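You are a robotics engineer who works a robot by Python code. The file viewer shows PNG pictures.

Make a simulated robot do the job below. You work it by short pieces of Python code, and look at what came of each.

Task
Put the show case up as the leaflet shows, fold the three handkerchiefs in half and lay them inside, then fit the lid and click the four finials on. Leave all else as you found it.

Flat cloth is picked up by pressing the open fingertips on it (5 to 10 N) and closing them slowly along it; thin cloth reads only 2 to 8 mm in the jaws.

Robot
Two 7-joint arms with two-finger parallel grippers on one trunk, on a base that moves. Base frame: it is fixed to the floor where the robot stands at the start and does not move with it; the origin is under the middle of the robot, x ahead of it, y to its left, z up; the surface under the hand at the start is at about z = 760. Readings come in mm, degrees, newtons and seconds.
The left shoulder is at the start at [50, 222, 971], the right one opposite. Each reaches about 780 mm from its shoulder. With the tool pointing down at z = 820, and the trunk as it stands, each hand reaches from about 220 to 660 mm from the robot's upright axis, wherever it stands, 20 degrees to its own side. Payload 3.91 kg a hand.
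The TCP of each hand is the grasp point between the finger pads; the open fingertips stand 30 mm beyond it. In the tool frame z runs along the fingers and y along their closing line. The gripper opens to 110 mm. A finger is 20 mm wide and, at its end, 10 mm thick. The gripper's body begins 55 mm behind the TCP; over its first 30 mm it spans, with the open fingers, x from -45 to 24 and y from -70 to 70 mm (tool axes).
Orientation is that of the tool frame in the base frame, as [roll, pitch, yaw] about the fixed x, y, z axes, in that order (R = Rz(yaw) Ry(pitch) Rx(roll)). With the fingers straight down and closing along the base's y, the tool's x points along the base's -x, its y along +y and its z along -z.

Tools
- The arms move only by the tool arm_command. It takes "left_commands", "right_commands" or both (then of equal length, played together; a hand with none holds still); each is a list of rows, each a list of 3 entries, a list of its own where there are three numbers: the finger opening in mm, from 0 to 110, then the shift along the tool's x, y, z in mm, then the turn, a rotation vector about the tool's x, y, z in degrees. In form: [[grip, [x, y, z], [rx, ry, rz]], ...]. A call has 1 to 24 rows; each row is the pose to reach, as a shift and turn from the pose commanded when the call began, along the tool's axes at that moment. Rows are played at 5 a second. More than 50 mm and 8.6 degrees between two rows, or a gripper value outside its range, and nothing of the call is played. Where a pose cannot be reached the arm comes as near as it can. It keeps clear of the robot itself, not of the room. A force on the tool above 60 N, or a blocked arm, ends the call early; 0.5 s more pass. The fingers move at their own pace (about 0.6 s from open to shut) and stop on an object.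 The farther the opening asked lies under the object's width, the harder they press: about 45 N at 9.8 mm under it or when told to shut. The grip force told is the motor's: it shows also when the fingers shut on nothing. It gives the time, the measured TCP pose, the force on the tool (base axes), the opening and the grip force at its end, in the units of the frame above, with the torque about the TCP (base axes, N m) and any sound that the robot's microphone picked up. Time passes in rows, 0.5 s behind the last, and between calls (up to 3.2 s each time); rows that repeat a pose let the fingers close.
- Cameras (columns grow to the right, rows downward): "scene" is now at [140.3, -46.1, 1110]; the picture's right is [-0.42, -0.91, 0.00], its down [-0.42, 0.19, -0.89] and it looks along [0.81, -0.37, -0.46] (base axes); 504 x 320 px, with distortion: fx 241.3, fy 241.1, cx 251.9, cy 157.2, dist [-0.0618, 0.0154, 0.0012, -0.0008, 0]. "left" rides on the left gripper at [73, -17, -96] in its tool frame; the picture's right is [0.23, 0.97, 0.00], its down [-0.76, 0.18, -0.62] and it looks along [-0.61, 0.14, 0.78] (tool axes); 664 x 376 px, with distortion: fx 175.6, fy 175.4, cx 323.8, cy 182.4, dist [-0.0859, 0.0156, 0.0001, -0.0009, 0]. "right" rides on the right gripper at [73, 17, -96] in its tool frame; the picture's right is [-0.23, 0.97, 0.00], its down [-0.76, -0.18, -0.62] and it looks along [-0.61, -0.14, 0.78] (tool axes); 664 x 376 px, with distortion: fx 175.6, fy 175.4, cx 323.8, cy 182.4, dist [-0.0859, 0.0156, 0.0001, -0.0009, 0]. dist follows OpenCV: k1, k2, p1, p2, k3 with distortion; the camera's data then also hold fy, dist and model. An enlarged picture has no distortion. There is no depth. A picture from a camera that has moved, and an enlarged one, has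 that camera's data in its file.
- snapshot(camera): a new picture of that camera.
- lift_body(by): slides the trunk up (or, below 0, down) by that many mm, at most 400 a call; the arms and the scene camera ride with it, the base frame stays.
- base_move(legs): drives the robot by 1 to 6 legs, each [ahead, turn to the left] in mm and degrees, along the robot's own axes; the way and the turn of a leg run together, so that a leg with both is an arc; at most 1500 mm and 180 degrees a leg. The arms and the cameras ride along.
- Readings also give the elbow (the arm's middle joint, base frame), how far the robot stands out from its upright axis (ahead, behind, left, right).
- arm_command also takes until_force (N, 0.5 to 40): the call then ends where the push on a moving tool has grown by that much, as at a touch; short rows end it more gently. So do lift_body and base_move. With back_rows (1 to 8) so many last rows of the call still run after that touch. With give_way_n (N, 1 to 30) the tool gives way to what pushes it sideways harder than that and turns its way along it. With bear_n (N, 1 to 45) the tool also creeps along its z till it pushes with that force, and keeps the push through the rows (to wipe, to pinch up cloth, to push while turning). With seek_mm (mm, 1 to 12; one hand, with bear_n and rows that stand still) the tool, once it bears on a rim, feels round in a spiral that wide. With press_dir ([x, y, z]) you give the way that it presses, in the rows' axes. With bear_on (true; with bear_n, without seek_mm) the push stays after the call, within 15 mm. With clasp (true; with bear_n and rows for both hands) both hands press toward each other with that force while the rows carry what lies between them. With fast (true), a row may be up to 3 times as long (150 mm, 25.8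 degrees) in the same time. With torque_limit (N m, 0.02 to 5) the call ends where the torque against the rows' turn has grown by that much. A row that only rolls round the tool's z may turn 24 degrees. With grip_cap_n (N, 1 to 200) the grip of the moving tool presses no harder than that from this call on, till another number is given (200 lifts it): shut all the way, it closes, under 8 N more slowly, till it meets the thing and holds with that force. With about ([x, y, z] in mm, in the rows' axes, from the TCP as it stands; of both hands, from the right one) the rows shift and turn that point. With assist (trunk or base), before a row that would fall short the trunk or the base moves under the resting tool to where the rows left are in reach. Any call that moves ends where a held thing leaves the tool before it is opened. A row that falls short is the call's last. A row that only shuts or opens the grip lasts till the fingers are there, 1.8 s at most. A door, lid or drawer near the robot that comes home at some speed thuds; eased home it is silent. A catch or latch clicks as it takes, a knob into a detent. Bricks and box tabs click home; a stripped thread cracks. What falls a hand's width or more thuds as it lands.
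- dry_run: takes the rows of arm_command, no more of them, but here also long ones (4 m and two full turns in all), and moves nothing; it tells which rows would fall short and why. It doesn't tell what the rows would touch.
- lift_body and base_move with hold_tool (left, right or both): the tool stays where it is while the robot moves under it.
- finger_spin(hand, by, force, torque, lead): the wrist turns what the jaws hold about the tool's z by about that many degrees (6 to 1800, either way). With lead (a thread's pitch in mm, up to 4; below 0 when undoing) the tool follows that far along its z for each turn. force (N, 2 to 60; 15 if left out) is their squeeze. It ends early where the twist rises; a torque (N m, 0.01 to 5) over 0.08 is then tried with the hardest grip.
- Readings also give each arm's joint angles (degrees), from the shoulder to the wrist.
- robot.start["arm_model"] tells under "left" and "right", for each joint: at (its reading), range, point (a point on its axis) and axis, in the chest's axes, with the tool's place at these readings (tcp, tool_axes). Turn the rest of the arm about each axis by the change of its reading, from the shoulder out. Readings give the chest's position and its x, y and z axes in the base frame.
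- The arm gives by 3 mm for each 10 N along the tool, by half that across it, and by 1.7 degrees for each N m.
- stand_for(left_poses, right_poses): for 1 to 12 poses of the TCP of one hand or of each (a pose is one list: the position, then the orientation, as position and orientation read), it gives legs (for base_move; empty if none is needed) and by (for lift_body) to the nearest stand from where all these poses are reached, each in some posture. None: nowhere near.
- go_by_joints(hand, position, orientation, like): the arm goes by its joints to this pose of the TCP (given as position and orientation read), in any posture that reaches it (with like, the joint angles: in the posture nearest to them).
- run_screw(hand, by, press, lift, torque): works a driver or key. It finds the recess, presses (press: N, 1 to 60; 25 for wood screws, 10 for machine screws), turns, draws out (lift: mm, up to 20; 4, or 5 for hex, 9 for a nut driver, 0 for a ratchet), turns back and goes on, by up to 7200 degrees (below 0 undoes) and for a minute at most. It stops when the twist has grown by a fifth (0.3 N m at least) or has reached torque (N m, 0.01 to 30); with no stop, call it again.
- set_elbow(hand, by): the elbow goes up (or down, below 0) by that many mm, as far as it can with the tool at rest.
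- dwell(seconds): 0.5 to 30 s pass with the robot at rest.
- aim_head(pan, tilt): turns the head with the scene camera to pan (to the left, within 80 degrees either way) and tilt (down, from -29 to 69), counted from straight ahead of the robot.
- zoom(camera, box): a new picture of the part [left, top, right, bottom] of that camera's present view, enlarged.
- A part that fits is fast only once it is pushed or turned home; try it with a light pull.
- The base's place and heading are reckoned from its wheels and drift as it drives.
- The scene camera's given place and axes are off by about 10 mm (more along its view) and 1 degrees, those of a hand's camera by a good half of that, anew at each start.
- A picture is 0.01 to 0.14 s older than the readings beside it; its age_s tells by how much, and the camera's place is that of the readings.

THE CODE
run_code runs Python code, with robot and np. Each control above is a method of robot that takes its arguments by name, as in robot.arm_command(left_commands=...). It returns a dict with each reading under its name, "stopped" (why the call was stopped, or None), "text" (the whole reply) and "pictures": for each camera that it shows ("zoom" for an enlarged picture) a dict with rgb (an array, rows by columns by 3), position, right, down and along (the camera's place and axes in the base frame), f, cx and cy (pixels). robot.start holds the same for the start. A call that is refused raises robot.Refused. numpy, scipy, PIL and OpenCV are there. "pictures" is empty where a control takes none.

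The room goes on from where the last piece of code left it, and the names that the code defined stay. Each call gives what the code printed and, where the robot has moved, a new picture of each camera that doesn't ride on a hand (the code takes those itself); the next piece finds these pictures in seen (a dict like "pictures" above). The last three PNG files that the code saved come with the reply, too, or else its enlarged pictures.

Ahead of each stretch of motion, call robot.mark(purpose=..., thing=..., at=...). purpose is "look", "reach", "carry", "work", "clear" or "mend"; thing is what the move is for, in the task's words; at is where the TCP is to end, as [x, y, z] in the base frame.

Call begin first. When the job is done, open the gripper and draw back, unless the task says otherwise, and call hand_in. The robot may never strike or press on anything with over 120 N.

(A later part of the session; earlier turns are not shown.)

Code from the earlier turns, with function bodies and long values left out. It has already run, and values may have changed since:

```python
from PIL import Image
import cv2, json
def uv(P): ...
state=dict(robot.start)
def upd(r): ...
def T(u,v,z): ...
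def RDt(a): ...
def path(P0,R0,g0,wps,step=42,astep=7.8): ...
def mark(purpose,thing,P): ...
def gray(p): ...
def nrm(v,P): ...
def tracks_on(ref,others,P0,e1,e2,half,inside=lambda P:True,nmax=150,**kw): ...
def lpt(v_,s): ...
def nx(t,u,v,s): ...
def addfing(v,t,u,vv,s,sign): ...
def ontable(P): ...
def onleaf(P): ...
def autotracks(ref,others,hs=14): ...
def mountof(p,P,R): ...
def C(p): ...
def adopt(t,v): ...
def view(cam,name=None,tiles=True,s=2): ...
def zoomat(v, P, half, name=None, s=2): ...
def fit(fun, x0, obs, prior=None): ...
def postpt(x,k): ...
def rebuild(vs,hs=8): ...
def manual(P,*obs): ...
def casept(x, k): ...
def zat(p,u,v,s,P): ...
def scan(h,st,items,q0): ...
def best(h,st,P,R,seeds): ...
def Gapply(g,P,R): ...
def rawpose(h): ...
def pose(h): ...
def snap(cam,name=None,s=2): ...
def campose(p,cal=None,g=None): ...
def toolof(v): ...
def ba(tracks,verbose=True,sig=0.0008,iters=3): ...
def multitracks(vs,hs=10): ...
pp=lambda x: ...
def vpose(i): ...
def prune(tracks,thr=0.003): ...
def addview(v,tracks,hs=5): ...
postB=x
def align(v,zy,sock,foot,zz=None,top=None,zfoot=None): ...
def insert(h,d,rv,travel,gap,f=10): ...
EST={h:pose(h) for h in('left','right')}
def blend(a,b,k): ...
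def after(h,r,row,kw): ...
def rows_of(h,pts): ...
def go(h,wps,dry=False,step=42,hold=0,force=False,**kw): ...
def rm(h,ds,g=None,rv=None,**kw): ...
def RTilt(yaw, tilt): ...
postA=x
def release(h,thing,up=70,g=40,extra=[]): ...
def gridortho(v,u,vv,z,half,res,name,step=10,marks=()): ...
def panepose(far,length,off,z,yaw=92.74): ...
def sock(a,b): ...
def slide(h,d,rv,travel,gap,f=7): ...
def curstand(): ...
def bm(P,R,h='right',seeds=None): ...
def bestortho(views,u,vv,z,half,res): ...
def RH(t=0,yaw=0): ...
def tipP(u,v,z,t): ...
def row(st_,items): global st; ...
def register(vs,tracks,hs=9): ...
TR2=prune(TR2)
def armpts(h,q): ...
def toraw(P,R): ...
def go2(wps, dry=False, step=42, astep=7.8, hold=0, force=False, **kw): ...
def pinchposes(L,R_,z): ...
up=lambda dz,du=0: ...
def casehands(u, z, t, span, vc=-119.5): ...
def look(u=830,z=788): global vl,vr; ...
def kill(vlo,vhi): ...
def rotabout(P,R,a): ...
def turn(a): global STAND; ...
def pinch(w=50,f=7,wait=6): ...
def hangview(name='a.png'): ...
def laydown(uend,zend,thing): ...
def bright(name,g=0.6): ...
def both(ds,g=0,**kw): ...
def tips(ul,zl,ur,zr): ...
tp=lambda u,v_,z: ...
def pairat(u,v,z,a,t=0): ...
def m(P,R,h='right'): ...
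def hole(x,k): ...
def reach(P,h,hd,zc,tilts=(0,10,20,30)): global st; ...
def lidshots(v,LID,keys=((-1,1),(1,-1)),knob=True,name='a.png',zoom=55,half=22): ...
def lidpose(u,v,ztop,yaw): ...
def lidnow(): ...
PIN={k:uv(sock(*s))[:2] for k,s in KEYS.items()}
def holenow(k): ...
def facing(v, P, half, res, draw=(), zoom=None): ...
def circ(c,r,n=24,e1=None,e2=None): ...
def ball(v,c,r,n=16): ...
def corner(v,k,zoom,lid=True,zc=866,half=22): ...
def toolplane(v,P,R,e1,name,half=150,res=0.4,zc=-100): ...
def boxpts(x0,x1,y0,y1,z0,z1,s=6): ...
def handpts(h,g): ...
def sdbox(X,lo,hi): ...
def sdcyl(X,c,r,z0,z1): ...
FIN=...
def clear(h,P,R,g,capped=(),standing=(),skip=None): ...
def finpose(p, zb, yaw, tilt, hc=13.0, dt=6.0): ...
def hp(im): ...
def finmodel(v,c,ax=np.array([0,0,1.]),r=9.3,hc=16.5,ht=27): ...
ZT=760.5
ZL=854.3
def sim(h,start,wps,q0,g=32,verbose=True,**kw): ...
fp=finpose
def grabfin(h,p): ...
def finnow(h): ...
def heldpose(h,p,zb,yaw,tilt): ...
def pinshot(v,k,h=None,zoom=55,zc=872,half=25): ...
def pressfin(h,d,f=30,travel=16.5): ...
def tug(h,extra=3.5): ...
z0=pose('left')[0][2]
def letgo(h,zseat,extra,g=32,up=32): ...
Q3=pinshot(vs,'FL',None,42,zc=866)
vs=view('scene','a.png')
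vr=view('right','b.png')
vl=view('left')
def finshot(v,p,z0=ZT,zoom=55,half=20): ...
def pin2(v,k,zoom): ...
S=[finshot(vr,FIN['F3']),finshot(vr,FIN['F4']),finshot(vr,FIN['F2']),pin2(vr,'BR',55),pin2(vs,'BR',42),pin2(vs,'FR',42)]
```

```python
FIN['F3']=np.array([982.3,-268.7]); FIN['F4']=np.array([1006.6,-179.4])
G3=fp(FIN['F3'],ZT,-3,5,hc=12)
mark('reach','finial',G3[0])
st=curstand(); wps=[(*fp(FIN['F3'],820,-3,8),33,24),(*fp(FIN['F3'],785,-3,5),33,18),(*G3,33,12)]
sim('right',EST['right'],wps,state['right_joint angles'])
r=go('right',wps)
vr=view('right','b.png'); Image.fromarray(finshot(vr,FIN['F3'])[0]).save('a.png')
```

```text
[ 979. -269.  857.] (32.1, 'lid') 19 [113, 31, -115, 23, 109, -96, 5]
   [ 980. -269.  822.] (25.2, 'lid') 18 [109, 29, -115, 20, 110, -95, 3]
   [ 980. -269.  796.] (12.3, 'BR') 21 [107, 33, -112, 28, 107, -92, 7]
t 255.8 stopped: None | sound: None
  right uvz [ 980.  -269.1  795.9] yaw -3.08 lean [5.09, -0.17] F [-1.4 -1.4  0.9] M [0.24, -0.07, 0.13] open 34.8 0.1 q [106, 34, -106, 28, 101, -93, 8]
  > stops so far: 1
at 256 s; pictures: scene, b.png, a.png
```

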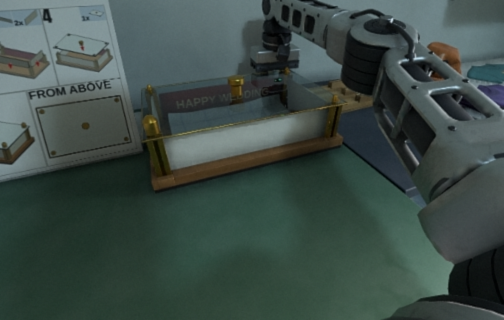

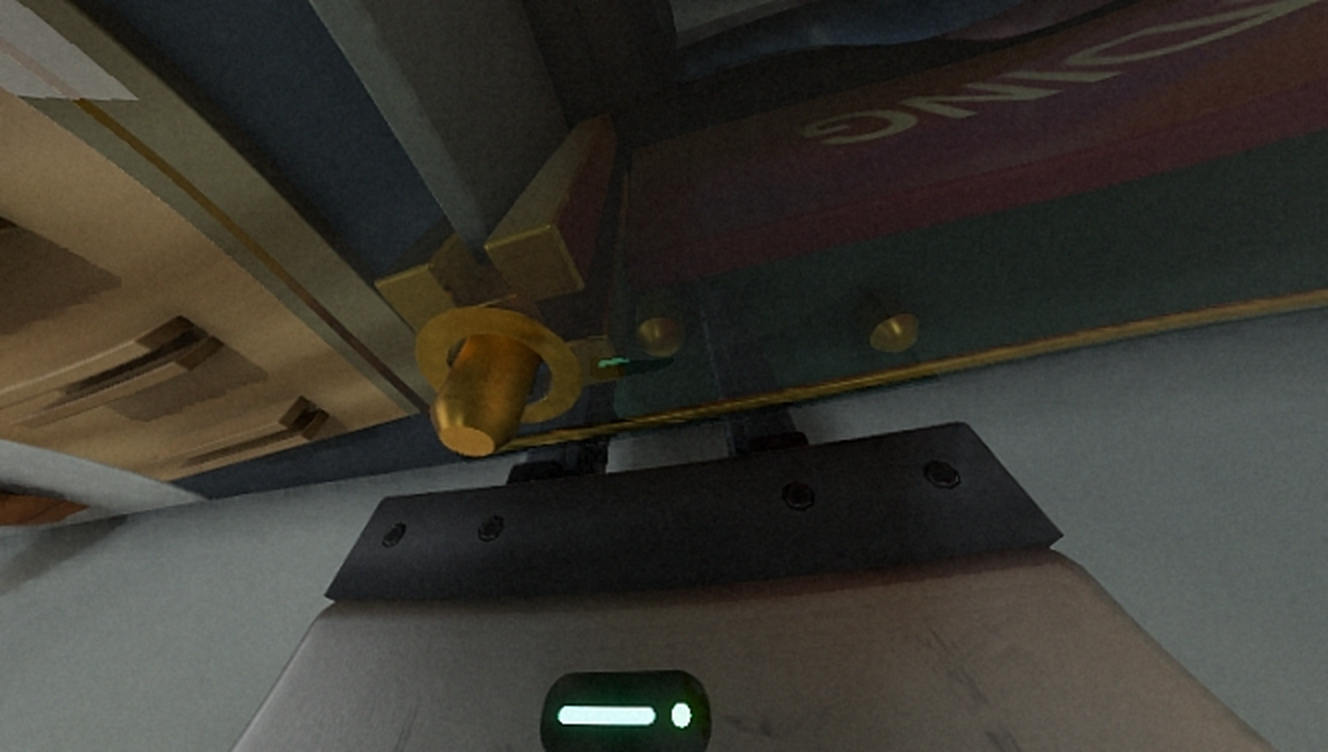

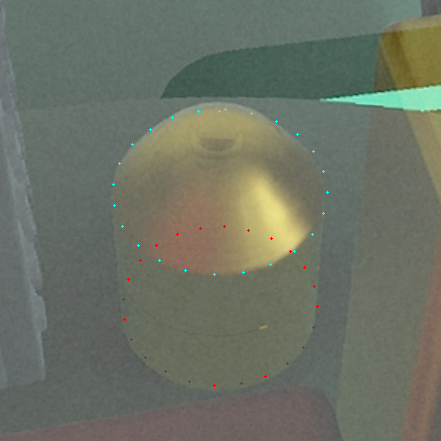

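```python
r=grabfin('right',FIN['F3'])
PIN0={k:v.copy() for k,v in PIN.items()}
if 16<state['right_opening']<21:
    hp_=lambda *a:heldpose('right',*a)
    tgt=hp_(PIN['FR']+[0.6,0.7],871,15,5); mark('carry','finial',tgt[0]-[0,0,17])
    wps=[(*hp_(FIN['F3'],790,-3,5),0,15),(*hp_(FIN['F3'],825,-3,8),0,35),(*hp_(FIN['F3']-[10,0],880,-3,14),0,30),(*hp_((860,-272),882,4,10),0,40),(*hp_(PIN['FR']+[20,0],878,13,5),0,36),(*tgt,0,12)]
    sim('right',EST['right'],wps,state['right_joint angles'],g=18,skip='FR')
    r=go('right',wps,hold=1)
    vr=view('right','b.png'); vs=view('scene'); print(uv(finnow('right')[0]))
    Q1=pinshot(vr,'FR','right'); Q2=pinshot(vs,'FR','right',42); Image.fromarray(np.hstack([Q1[0],Q2[0]])).save('a.png')
    print(uv(campose(vr)[0]),uv(campose(vs)[0]))
```

```text
t 256.7 stopped: None | sound: None
  right uvz [ 980.1 -269.2  796.8] yaw -3.08 lean [5.09, -0.17] F [-1.6 -0.5  1.3] M [0.17, -0.13, 0.15] open 17.2 45.3 q [106, 34, -106, 28, 101, -93, 8]
  > left_mean force: [-0.5, 0.23, 0.91]
  > right_mean force: [-1.71, -0.1, 1.19]
  > stops so far: 1
foot in tool [ 1.   0.  36.4]
   [ 980. -269.  826.] (17.9, 'lid') 16 [108, 29, -111, 18, 106, -97, 2]
   [ 978. -268.  861.] (36.5, 'BR') 18 [113, 30, -115, 22, 108, -96, 4]
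   [ 965. -268.  916.] (41.5, 'BR') 19 [123, 36, -115, 36, 106, -95, 11]
   [ 855. -272.  918.] (20.6, 'BR') 16 [141, 56, -122, 75, 109, -99, 22]
   [ 756. -270.  914.] (63.7, 'BR') 7 [153, 68, -124, 97, 113, -108, 25]
   [ 737. -270.  907.] (91.3, 'base') 5 [155, 71, -124, 102, 113, -110, 26]
t 259.7 stopped: None | sound: None
  right uvz [ 736.4 -269.5  907.2] yaw 15.02 lean [4.92, 1.32] F [-0.5 -0.9 -0.2] M [0.23, 0.14, 0.26] open 17.2 44.5 q [138, 74, -103, 102, 109, -115, 28]
  > stops so far: 1
[ 738.5 -268.9  870.9]
[ 653.1 -277.2  992. ] [ 427.5    9.4 1019.2]
at 260 s; pictures: scene, b.png, a.png
```

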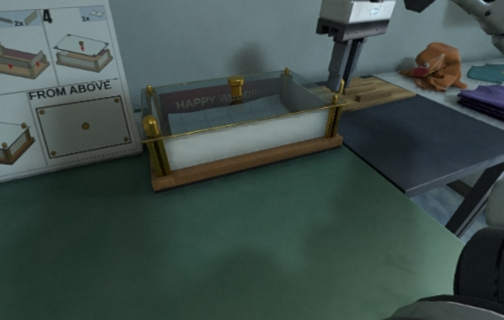

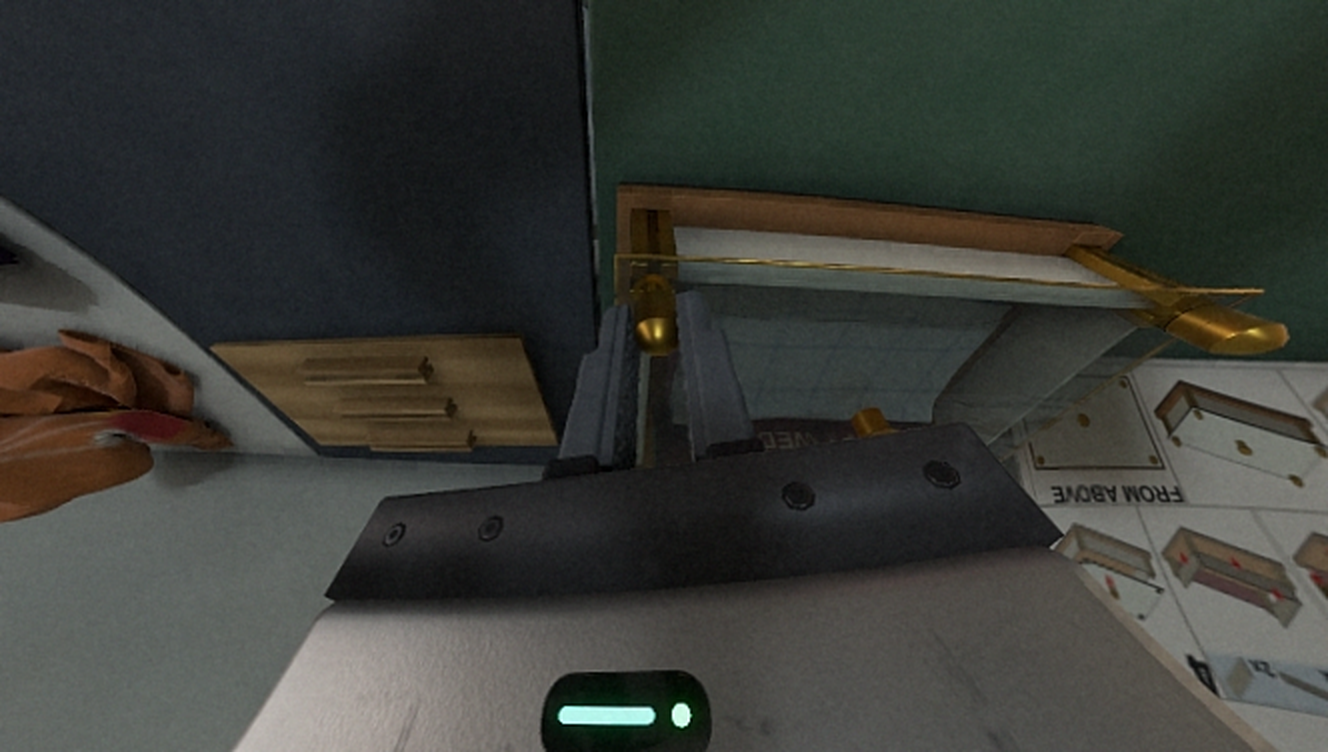

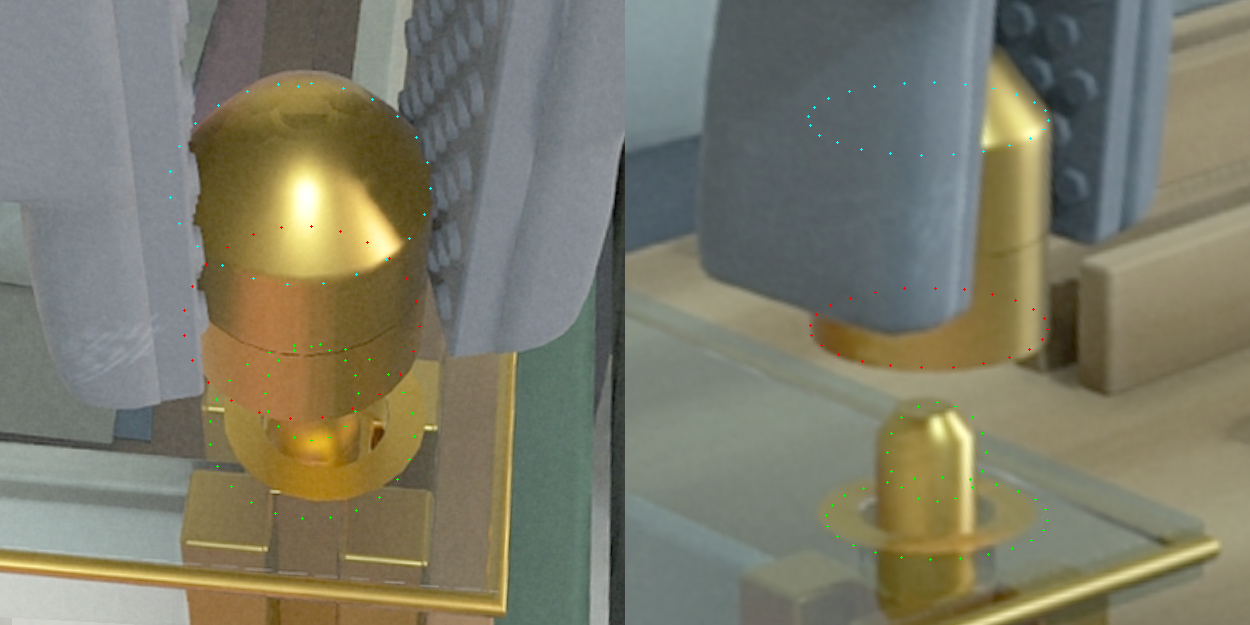

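```python
r=pressfin('right',(1.4,-0.8))
vr=view('right'); vs=view('scene')
Q1=pinshot(vr,'FR','right',zc=866); Q2=pinshot(vs,'FR','right',42,zc=866); Image.fromarray(np.hstack([Q1[0],Q2[0]])).save('a.png')
```

```text
t 262.2 stopped: None | sound: None
  right uvz [ 737.8 -269.9  888.2] yaw 14.82 lean [5.74, 1.31] F [-1.7 -2.7 27.8] M [0.09, 0.1, 0.05] open 17.4 45.1 q [136, 76, -103, 105, 107, -112, 28]
  > heard: snap
  > stops so far: 1
foot [ 740.4 -269.3  851.9] cmd z 875.2681361110072
at 262 s; pictures: scene, a.png
```

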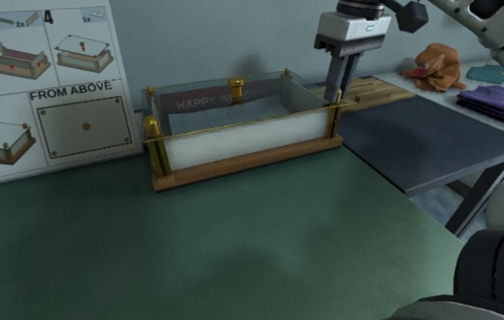

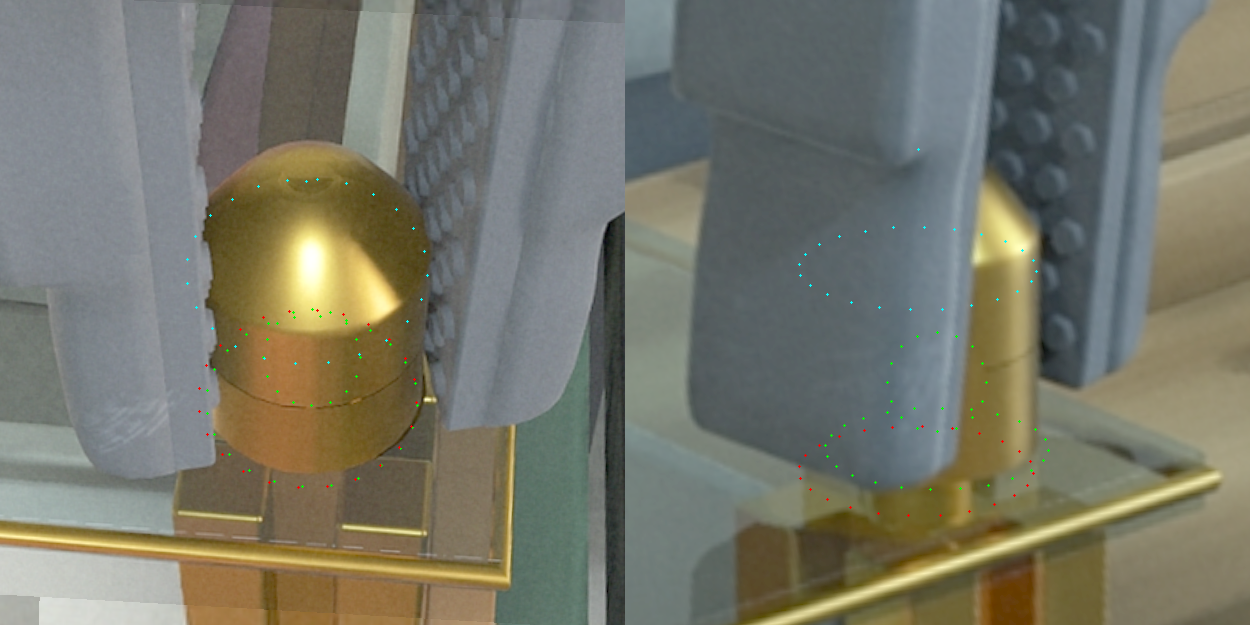

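```python
z0=pose('right')[0][2]
r=tug('right',2.8); print(pose('right')[0][2]-z0, EST['right'][0][2])
vs=view('scene'); Q3=pinshot(vs,'FR','right',42,zc=866)
Image.fromarray(np.hstack([Q2[0],Q3[0]])).save('a.png')
```

```text
t 263.4 stopped: None | sound: None
  right uvz [ 738.7 -270.1  890.9] yaw 14.92 lean [4.83, 1.29] F [-1.1  0.3 -2.4] M [0.15, -0.11, 0.12] open 17.2 44.9 q [140, 75, -107, 104, 108, -112, 28]
  > left_mean force: [-0.8, 0.38, 0.18]
  > right_mean force: [-0.76, 0.97, -2.16]
  > stops so far: 1
2.699999999999932 891.485
at 263 s; pictures: scene, a.png
```

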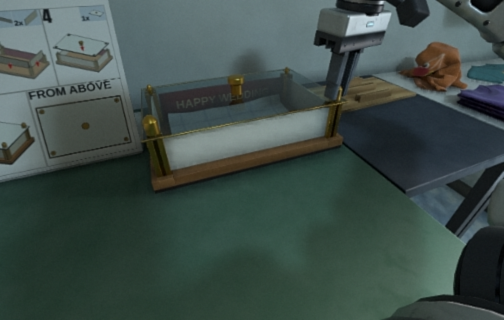

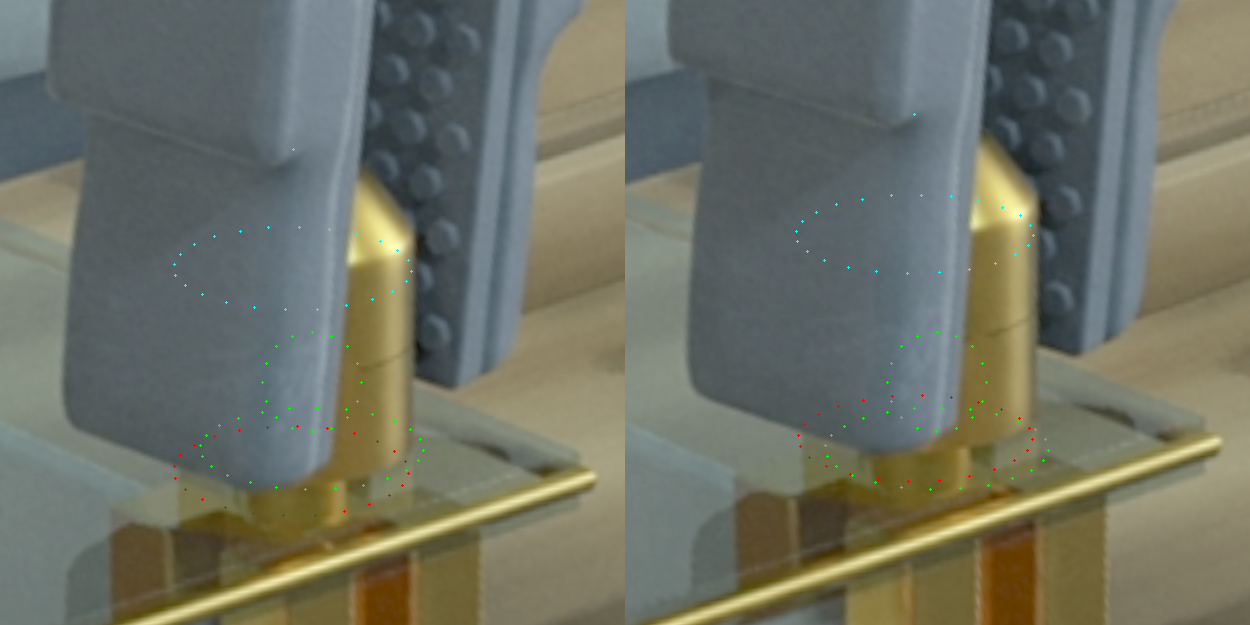

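```python
A4=fp(FIN['F4']-[20,0],880,-1,13); pre=rotabout(*A4,-16)
P,R=EST['right']; Ps=np.r_[P[:2],z0]
r=letgo('right',z0,[(Ps+T(32,7,32),R,32,20),(*pre,32,38)],up=19)
if r is not None and not r['stopped']:
    vs=view('scene'); Q3=pinshot(vs,'FR',None,42,zc=866)
    mark('reach','finial',fp(FIN['F4'],ZT,-1,7)[0])
    turn(16)
    vs=view('scene'); vr=view('right','b.png'); vl=view('left')
    register([vs,vl,vr],TR2); print(uv(pose('right')[0]),curstand())
    S=[finshot(vr,FIN['F4']),finshot(vr,FIN['F2']),pin2(vr,'BR',55),pin2(vs,'BR',42),pin2(vs,'BL',42),(cv2.resize(Q3[0],(441,441)),)]
    Image.fromarray(np.vstack([np.hstack([s[0] for s in S[:3]]),np.hstack([s[0] for s in S[3:]])])).save('a.png')
    print(uv(campose(vr)[0]),uv(campose(vs)[0]))
```

```text
t 266.9 stopped: None | sound: None
  right uvz [ 897.  -356.5  916.7] yaw -16.98 lean [12.23, -3.74] F [-0.4  0.   1. ] M [-0.17, 0.05, 0.1] open 32.0 0.1 q [130, 56, -112, 57, 96, -101, 26]
  > stops so far: 1
t 268.4 stopped: None | sound: None
  left uvz [418.  365.3 924.9] yaw 83.32 lean [0.0, -0.0] F [-0.7 -0.2 -0.3] M [-0.02, -0.35, -0.06] open 32.2 0.0 q [149, 64, -99, 123, -43, 111, -58]
  right uvz [ 980.8 -180.3  916.7] yaw -0.98 lean [12.98, -0.32] F [-1.1  0.6 -0.1] M [-0.11, 0.08, 0.19] open 32.0 0.0 q [130, 56, -111, 57, 95, -101, 26]
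  > stops so far: 1
[310.7  33.8  27.5 873.8]
register 125 G [-0.9 -0.9] -0.14 med res 0.1
[ 979.4 -181.3  916.7] (np.float64(310.3081326423829), np.float64(35.975084452040875), np.float64(27.233187006716506), np.float64(873.7999999999998))
[ 886.5 -164.9  989.2] [ 429.4   44.1 1018.5]
at 268 s; pictures: scene, b.png, a.png
```

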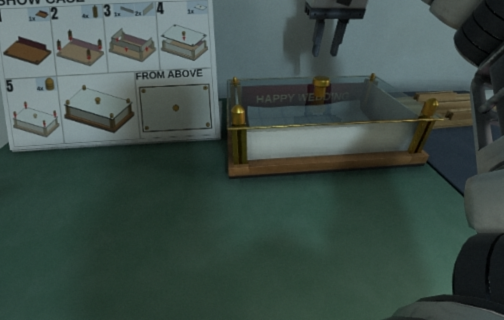

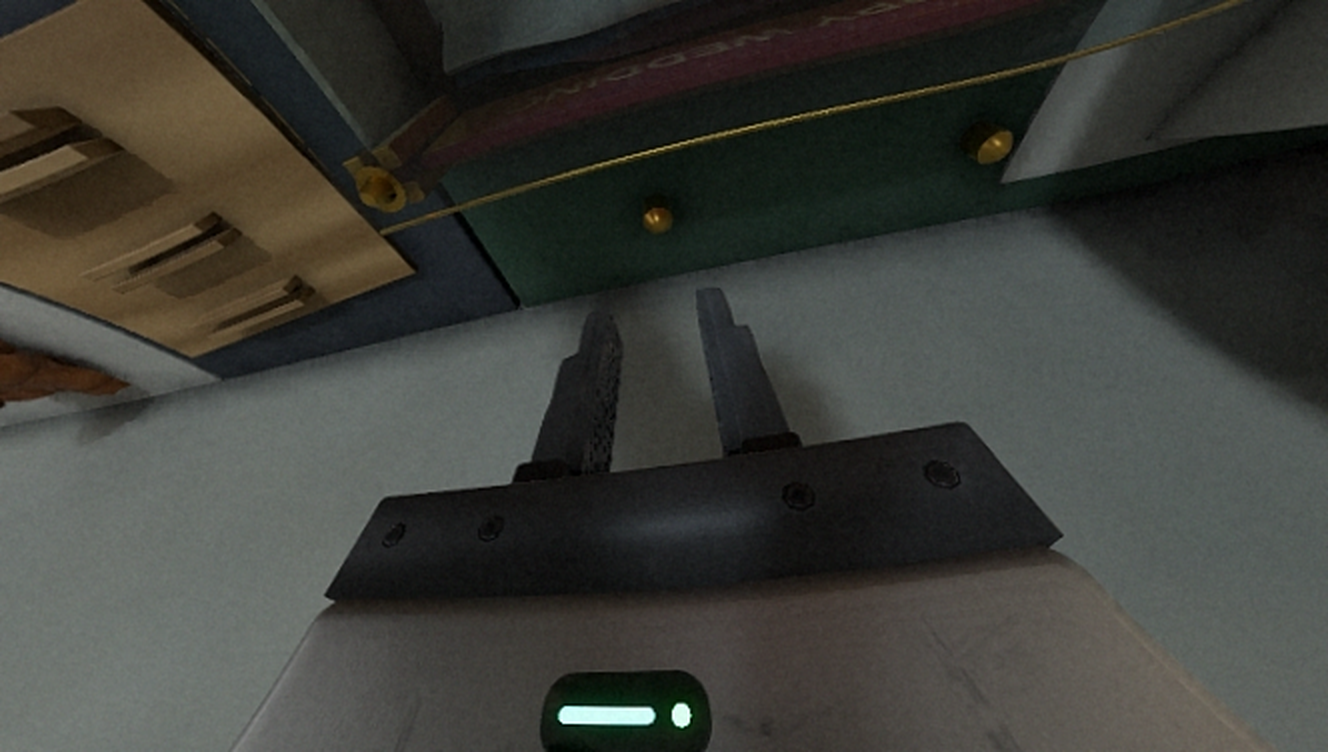

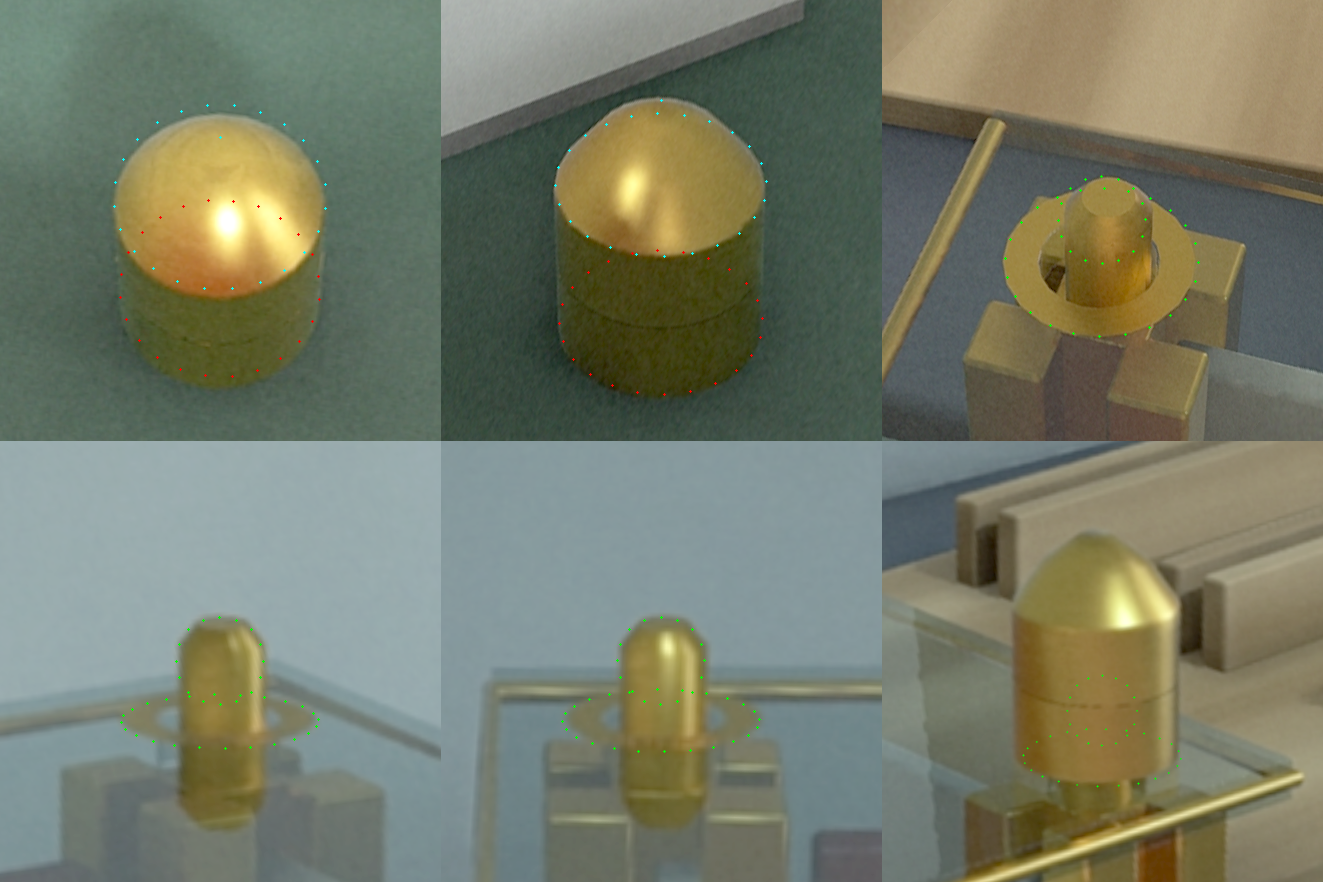

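```python
FIN['F4']=np.array([1005.7,-179.4])
G4=fp(FIN['F4'],ZT,-1,7,hc=13)
mark('reach','finial',G4[0])
st=curstand(); wps=[(*fp(FIN['F4']-[2,0],820,-1,8),32,24),(*fp(FIN['F4'],785,-1,7),32,18),(*G4,32,12)]
sim('right',EST['right'],wps,state['right_joint angles'],capped=('FL','FR'))
r=go('right',wps)
vr=view('right','b.png'); Image.fromarray(finshot(vr,FIN['F4'])[0]).save('a.png')
```

```text
[1000. -179.  857.] (27.1, 'wall') 17 [124, 53, -118, 51, 102, -95, 22]
   [1003. -179.  822.] (23.6, 'wall') 21 [120, 55, -116, 53, 101, -93, 23]
   [1003. -179.  797.] (14.8, 'lid') 23 [116, 57, -113, 56, 99, -91, 25]
t 270.3 stopped: None | sound: None
  right uvz [1002.7 -178.8  797.2] yaw -0.74 lean [6.98, -0.09] F [-1.6  0.5  0.9] M [-0.14, -0.21, 0.25] open 32.0 0.0 q [116, 57, -113, 56, 99, -91, 25]
  > stops so far: 1
at 270 s; pictures: scene, b.png, a.png
```

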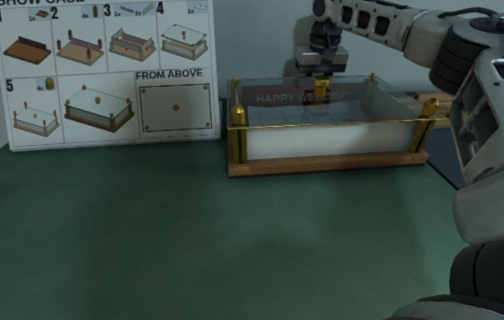

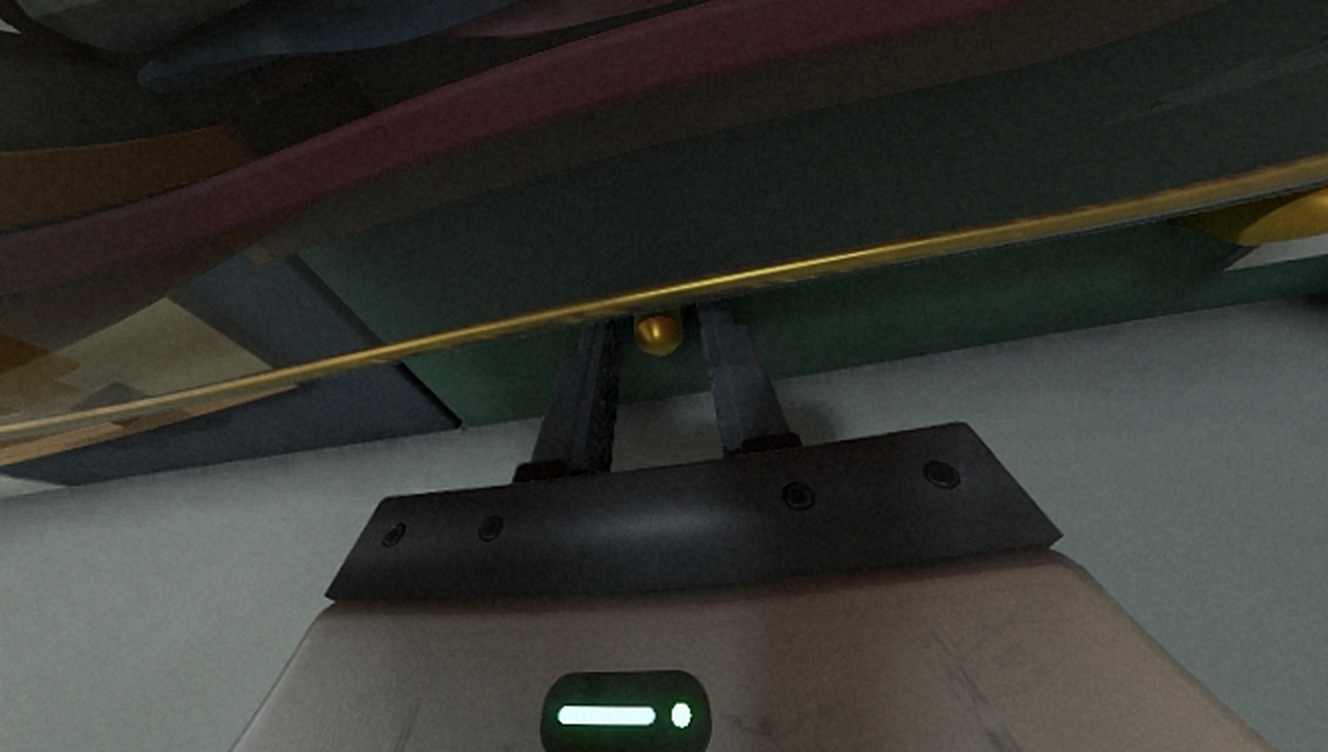

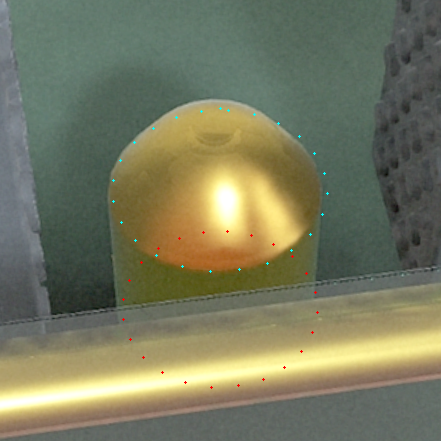

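```python
r=grabfin('right',FIN['F4'])
if 16<state['right_opening']<21:
    tgt=hp_(PIN['BR']+[-0.6,0.1],871,15,7); mark('carry','finial',tgt[0]-[0,0,17])
    wps=[(*hp_(FIN['F4'],790,-1,7),0,15),(*hp_(FIN['F4']-[2,0],830,-1,8),0,40),(*hp_(FIN['F4']-[18,12],876,2,12),0,30),(*hp_(PIN['BR']+[12,16],877,13,7),0,36),(*tgt,0,12)]
    sim('right',EST['right'],wps,state['right_joint angles'],g=18,skip='BR',capped=('FL','FR'))
    r=go('right',wps,hold=1)
    vr=view('right','b.png'); vs=view('scene'); print(uv(finnow('right')[0]))
    Q1=pinshot(vr,'BR','right'); Q2=pinshot(vs,'BR','right',42); Image.fromarray(np.hstack([Q1[0],Q2[0]])).save('a.png')
    print(uv(campose(vr)[0]),uv(campose(vs)[0]))
```

```text
t 271.2 stopped: None | sound: None
  right uvz [1002.7 -178.8  797.2] yaw -0.74 lean [6.98, -0.09] F [-1.5  0.2  0.8] M [-0.08, -0.21, 0.22] open 17.7 45.3 q [116, 57, -113, 56, 99, -91, 25]
  > left_mean force: [-0.84, -0.21, -0.55]
  > right_mean force: [-1.34, 0.77, 0.88]
  > stops so far: 1
foot in tool [ 1.5  0.  36.8]
   [1003. -179.  827.] (23.6, 'wall') 21 [120, 54, -115, 52, 101, -94, 23]
   [1000. -179.  867.] (24.9, 'wall') 18 [125, 52, -118, 49, 102, -97, 22]
   [ 982. -192.  912.] (32.8, 'wall') 17 [134, 55, -121, 55, 101, -98, 20]
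   [ 928. -258.  914.] (56.5, 'wall') 8 [147, 66, -128, 64, 101, -107, 7]
   [ 915. -274.  908.] (91.5, 'base') 6 [149, 70, -125, 67, 98, -109, 5]
t 273.8 stopped: None | sound: None
  right uvz [ 914.3 -274.1  907.5] yaw 14.96 lean [6.84, 1.83] F [ 0.4 -0.2 -0.1] M [-0.1, 0.27, 0.23] open 17.7 44.5 q [138, 72, -108, 68, 92, -113, 6]
  > stops so far: 1
[ 917.3 -273.3  870.8]
[ 828.3 -282.4  989.4] [ 429.4   44.  1018.6]
at 274 s; pictures: scene, b.png, a.png
```

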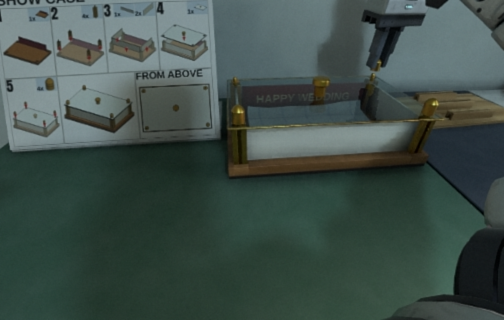

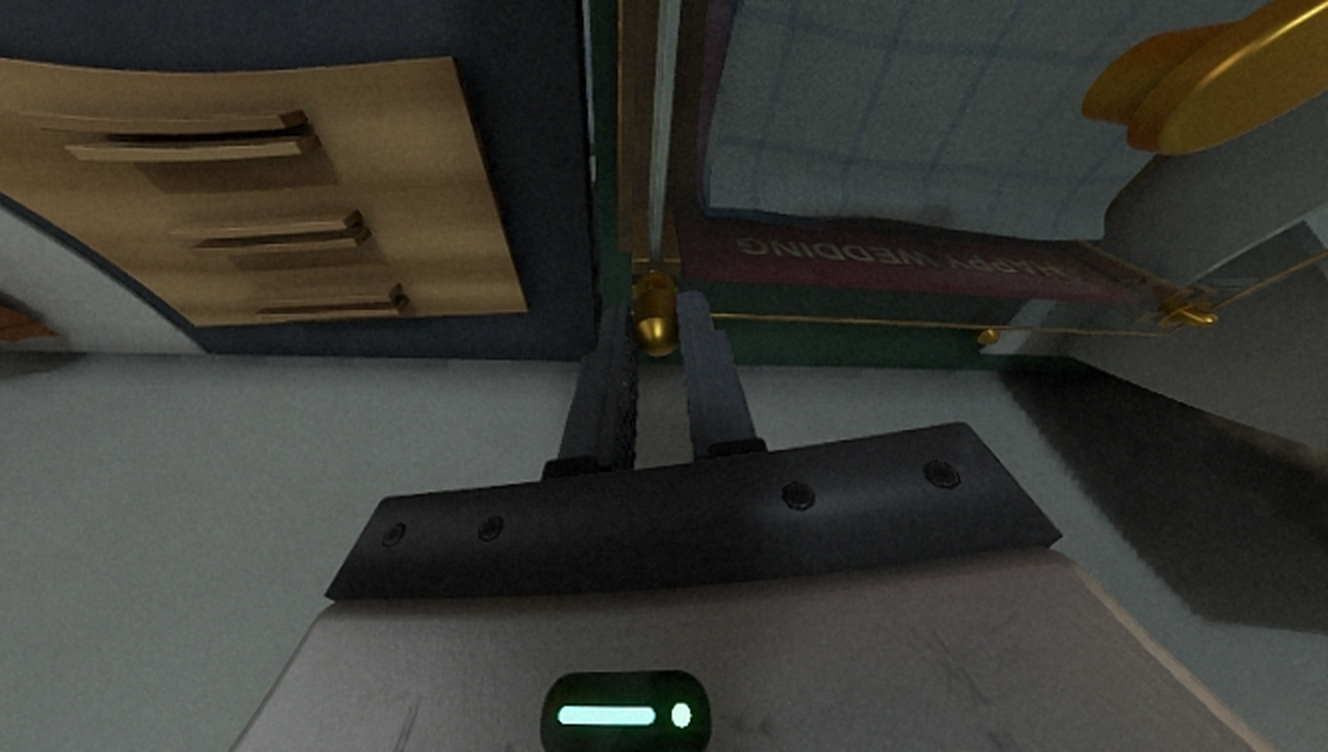

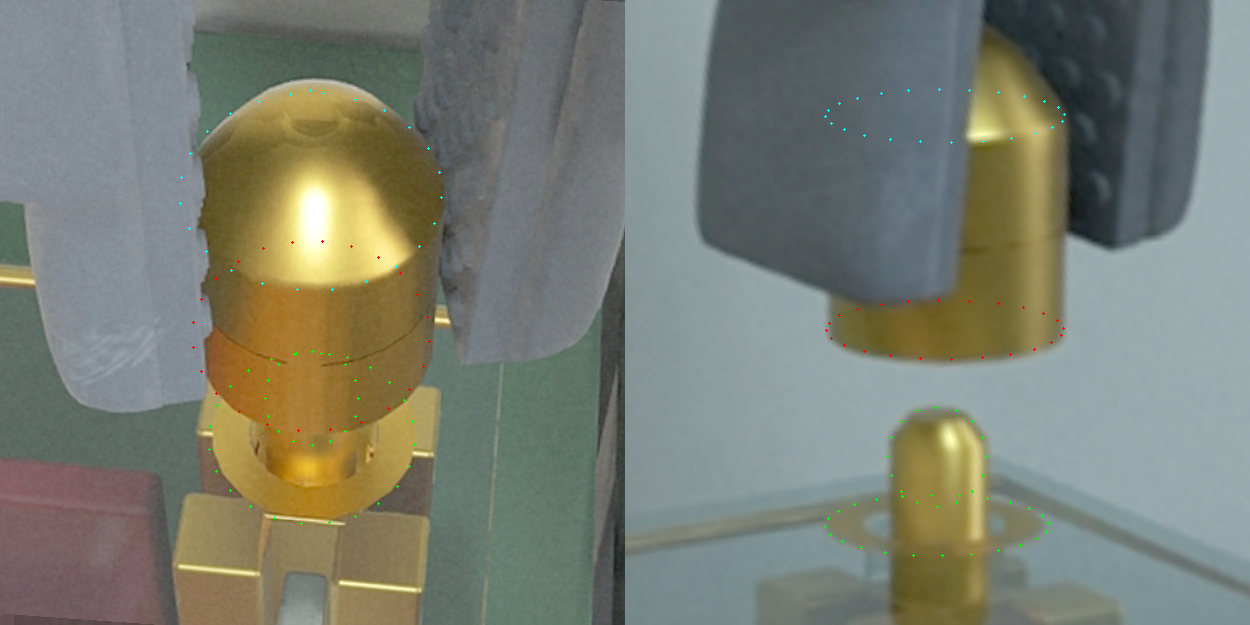

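```python
r=pressfin('right',(0.7,0.3))
vs=view('scene'); Q2=pinshot(vs,'BR','right',42,zc=866); ims=[Q2[0]]
z0=pose('right')[0][2]
if 'snap' in r['text']:
    r=tug('right',2.6); print(pose('right')[0][2]-z0)
    vs=view('scene'); ims.append(pinshot(vs,'BR','right',42,zc=866)[0])
Image.fromarray(np.hstack(ims)).save('a.png')
```

```text
t 276.4 stopped: None | sound: None
  right uvz [ 914.6 -271.8  889.1] yaw 15.26 lean [7.87, 1.83] F [ 0.4 -3.6 25.7] M [-0.16, 0.05, 0.05] open 17.7 44.3 q [136, 75, -108, 72, 91, -110, 7]
  > heard: snap
  > stops so far: 1
foot [ 918.2 -271.   852.5] cmd z 875.6299999999999
t 277.5 stopped: None | sound: None
  right uvz [ 915.5 -273.5  891.3] yaw 14.96 lean [6.69, 2.0] F [-1.3  1.5 -2.7] M [-0.13, -0.16, 0.08] open 17.7 44.5 q [138, 74, -112, 70, 93, -111, 6]
  > left_mean force: [-0.76, -0.27, 0.06]
  > right_mean force: [-0.92, 1.54, -2.97]
  > stops so far: 1
2.199999999999932
at 278 s; pictures: scene, a.png
```

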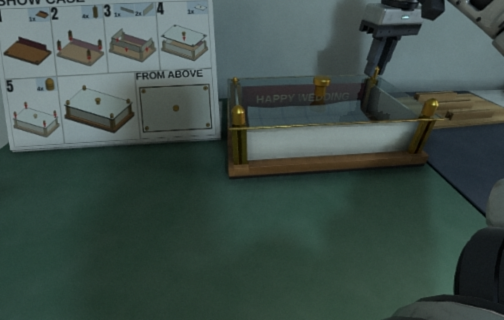

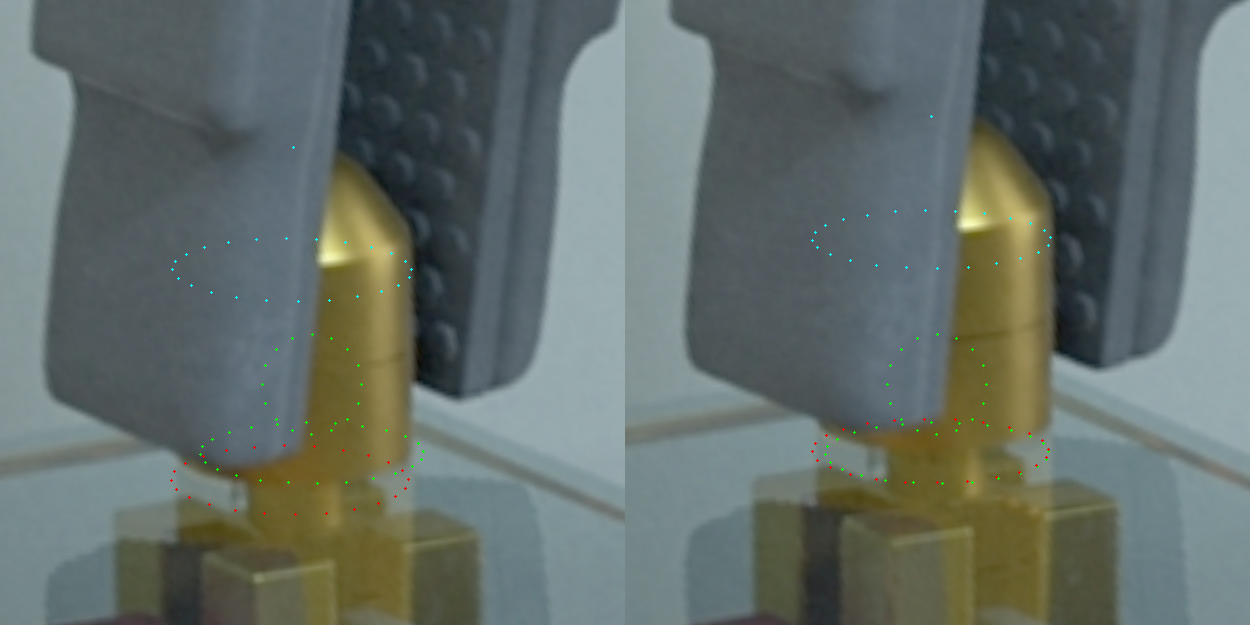

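```python
P,R=EST['right']; Ps=np.r_[P[:2],z0]
ex=[(Ps+T(20,14,36),R,32,20),(*fp(FIN['F2']+[-32,-130],884,52,20),32,36),(*fp(FIN['F2']+[-8,-40],862,85,21),32,30),(*fp(FIN['F2']+[-1,-24],828,88.9,20),32,18)]
st=curstand(); sim('right',(Ps+[0,0,22],R),ex,state['right_joint angles'],capped=('FL','FR','BR'),standing=('F2',))
print(len(path(Ps+[0,0,22],R,32,ex,42)))
```

```text
[ 935. -260.  925.] (5.5, 'BR') 7 [146, 63, -127, 58, 102, -107, 2]
   [ 970. -107.  920.] (17.3, 'BR') 9 [131, 55, -112, 62, 111, -93, -19]
   [998. -19. 897.] (12.2, 'wall') 19 [118, 35, -111, 32, 125, -96, -59]
   [1006.   -3.  864.] (4.9, 'wall') 19 [113, 32, -111, 29, 125, -95, -64]
16
at 278 s; pictures: none, as the robot has not moved
```

```python
ex[0]=(Ps+T(18,5,37),R,32,24)
r=letgo('right',z0,ex,up=22)
if r is not None:
    vr=view('right','b.png'); vs=view('scene')
    S=[finshot(vr,FIN['F2']),pin2(vr,'BL',55),(cv2.resize(pinshot(vs,'BR',None,42,zc=866)[0],(441,441)),)]
    Image.fromarray(np.hstack([s[0] for s in S])).save('a.png'); print(uv(campose(vr)[0]))
    zoomat(vs,T(1000,0,900),70,'c.png')
```

```text
t 282.7 stopped: None | sound: None
  right uvz [1006.2   -3.3  863.4] yaw 88.76 lean [0.43, 19.69] F [-0.7 -0.1 -0.2] M [-0.06, -0.04, 0.12] open 31.7 0.2 q [109, 33, -96, 28, 112, -98, -62]
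  > stops so far: 1
[ 989.4 -104.9  924. ]
at 283 s; pictures: scene, b.png, a.png, c.png
```

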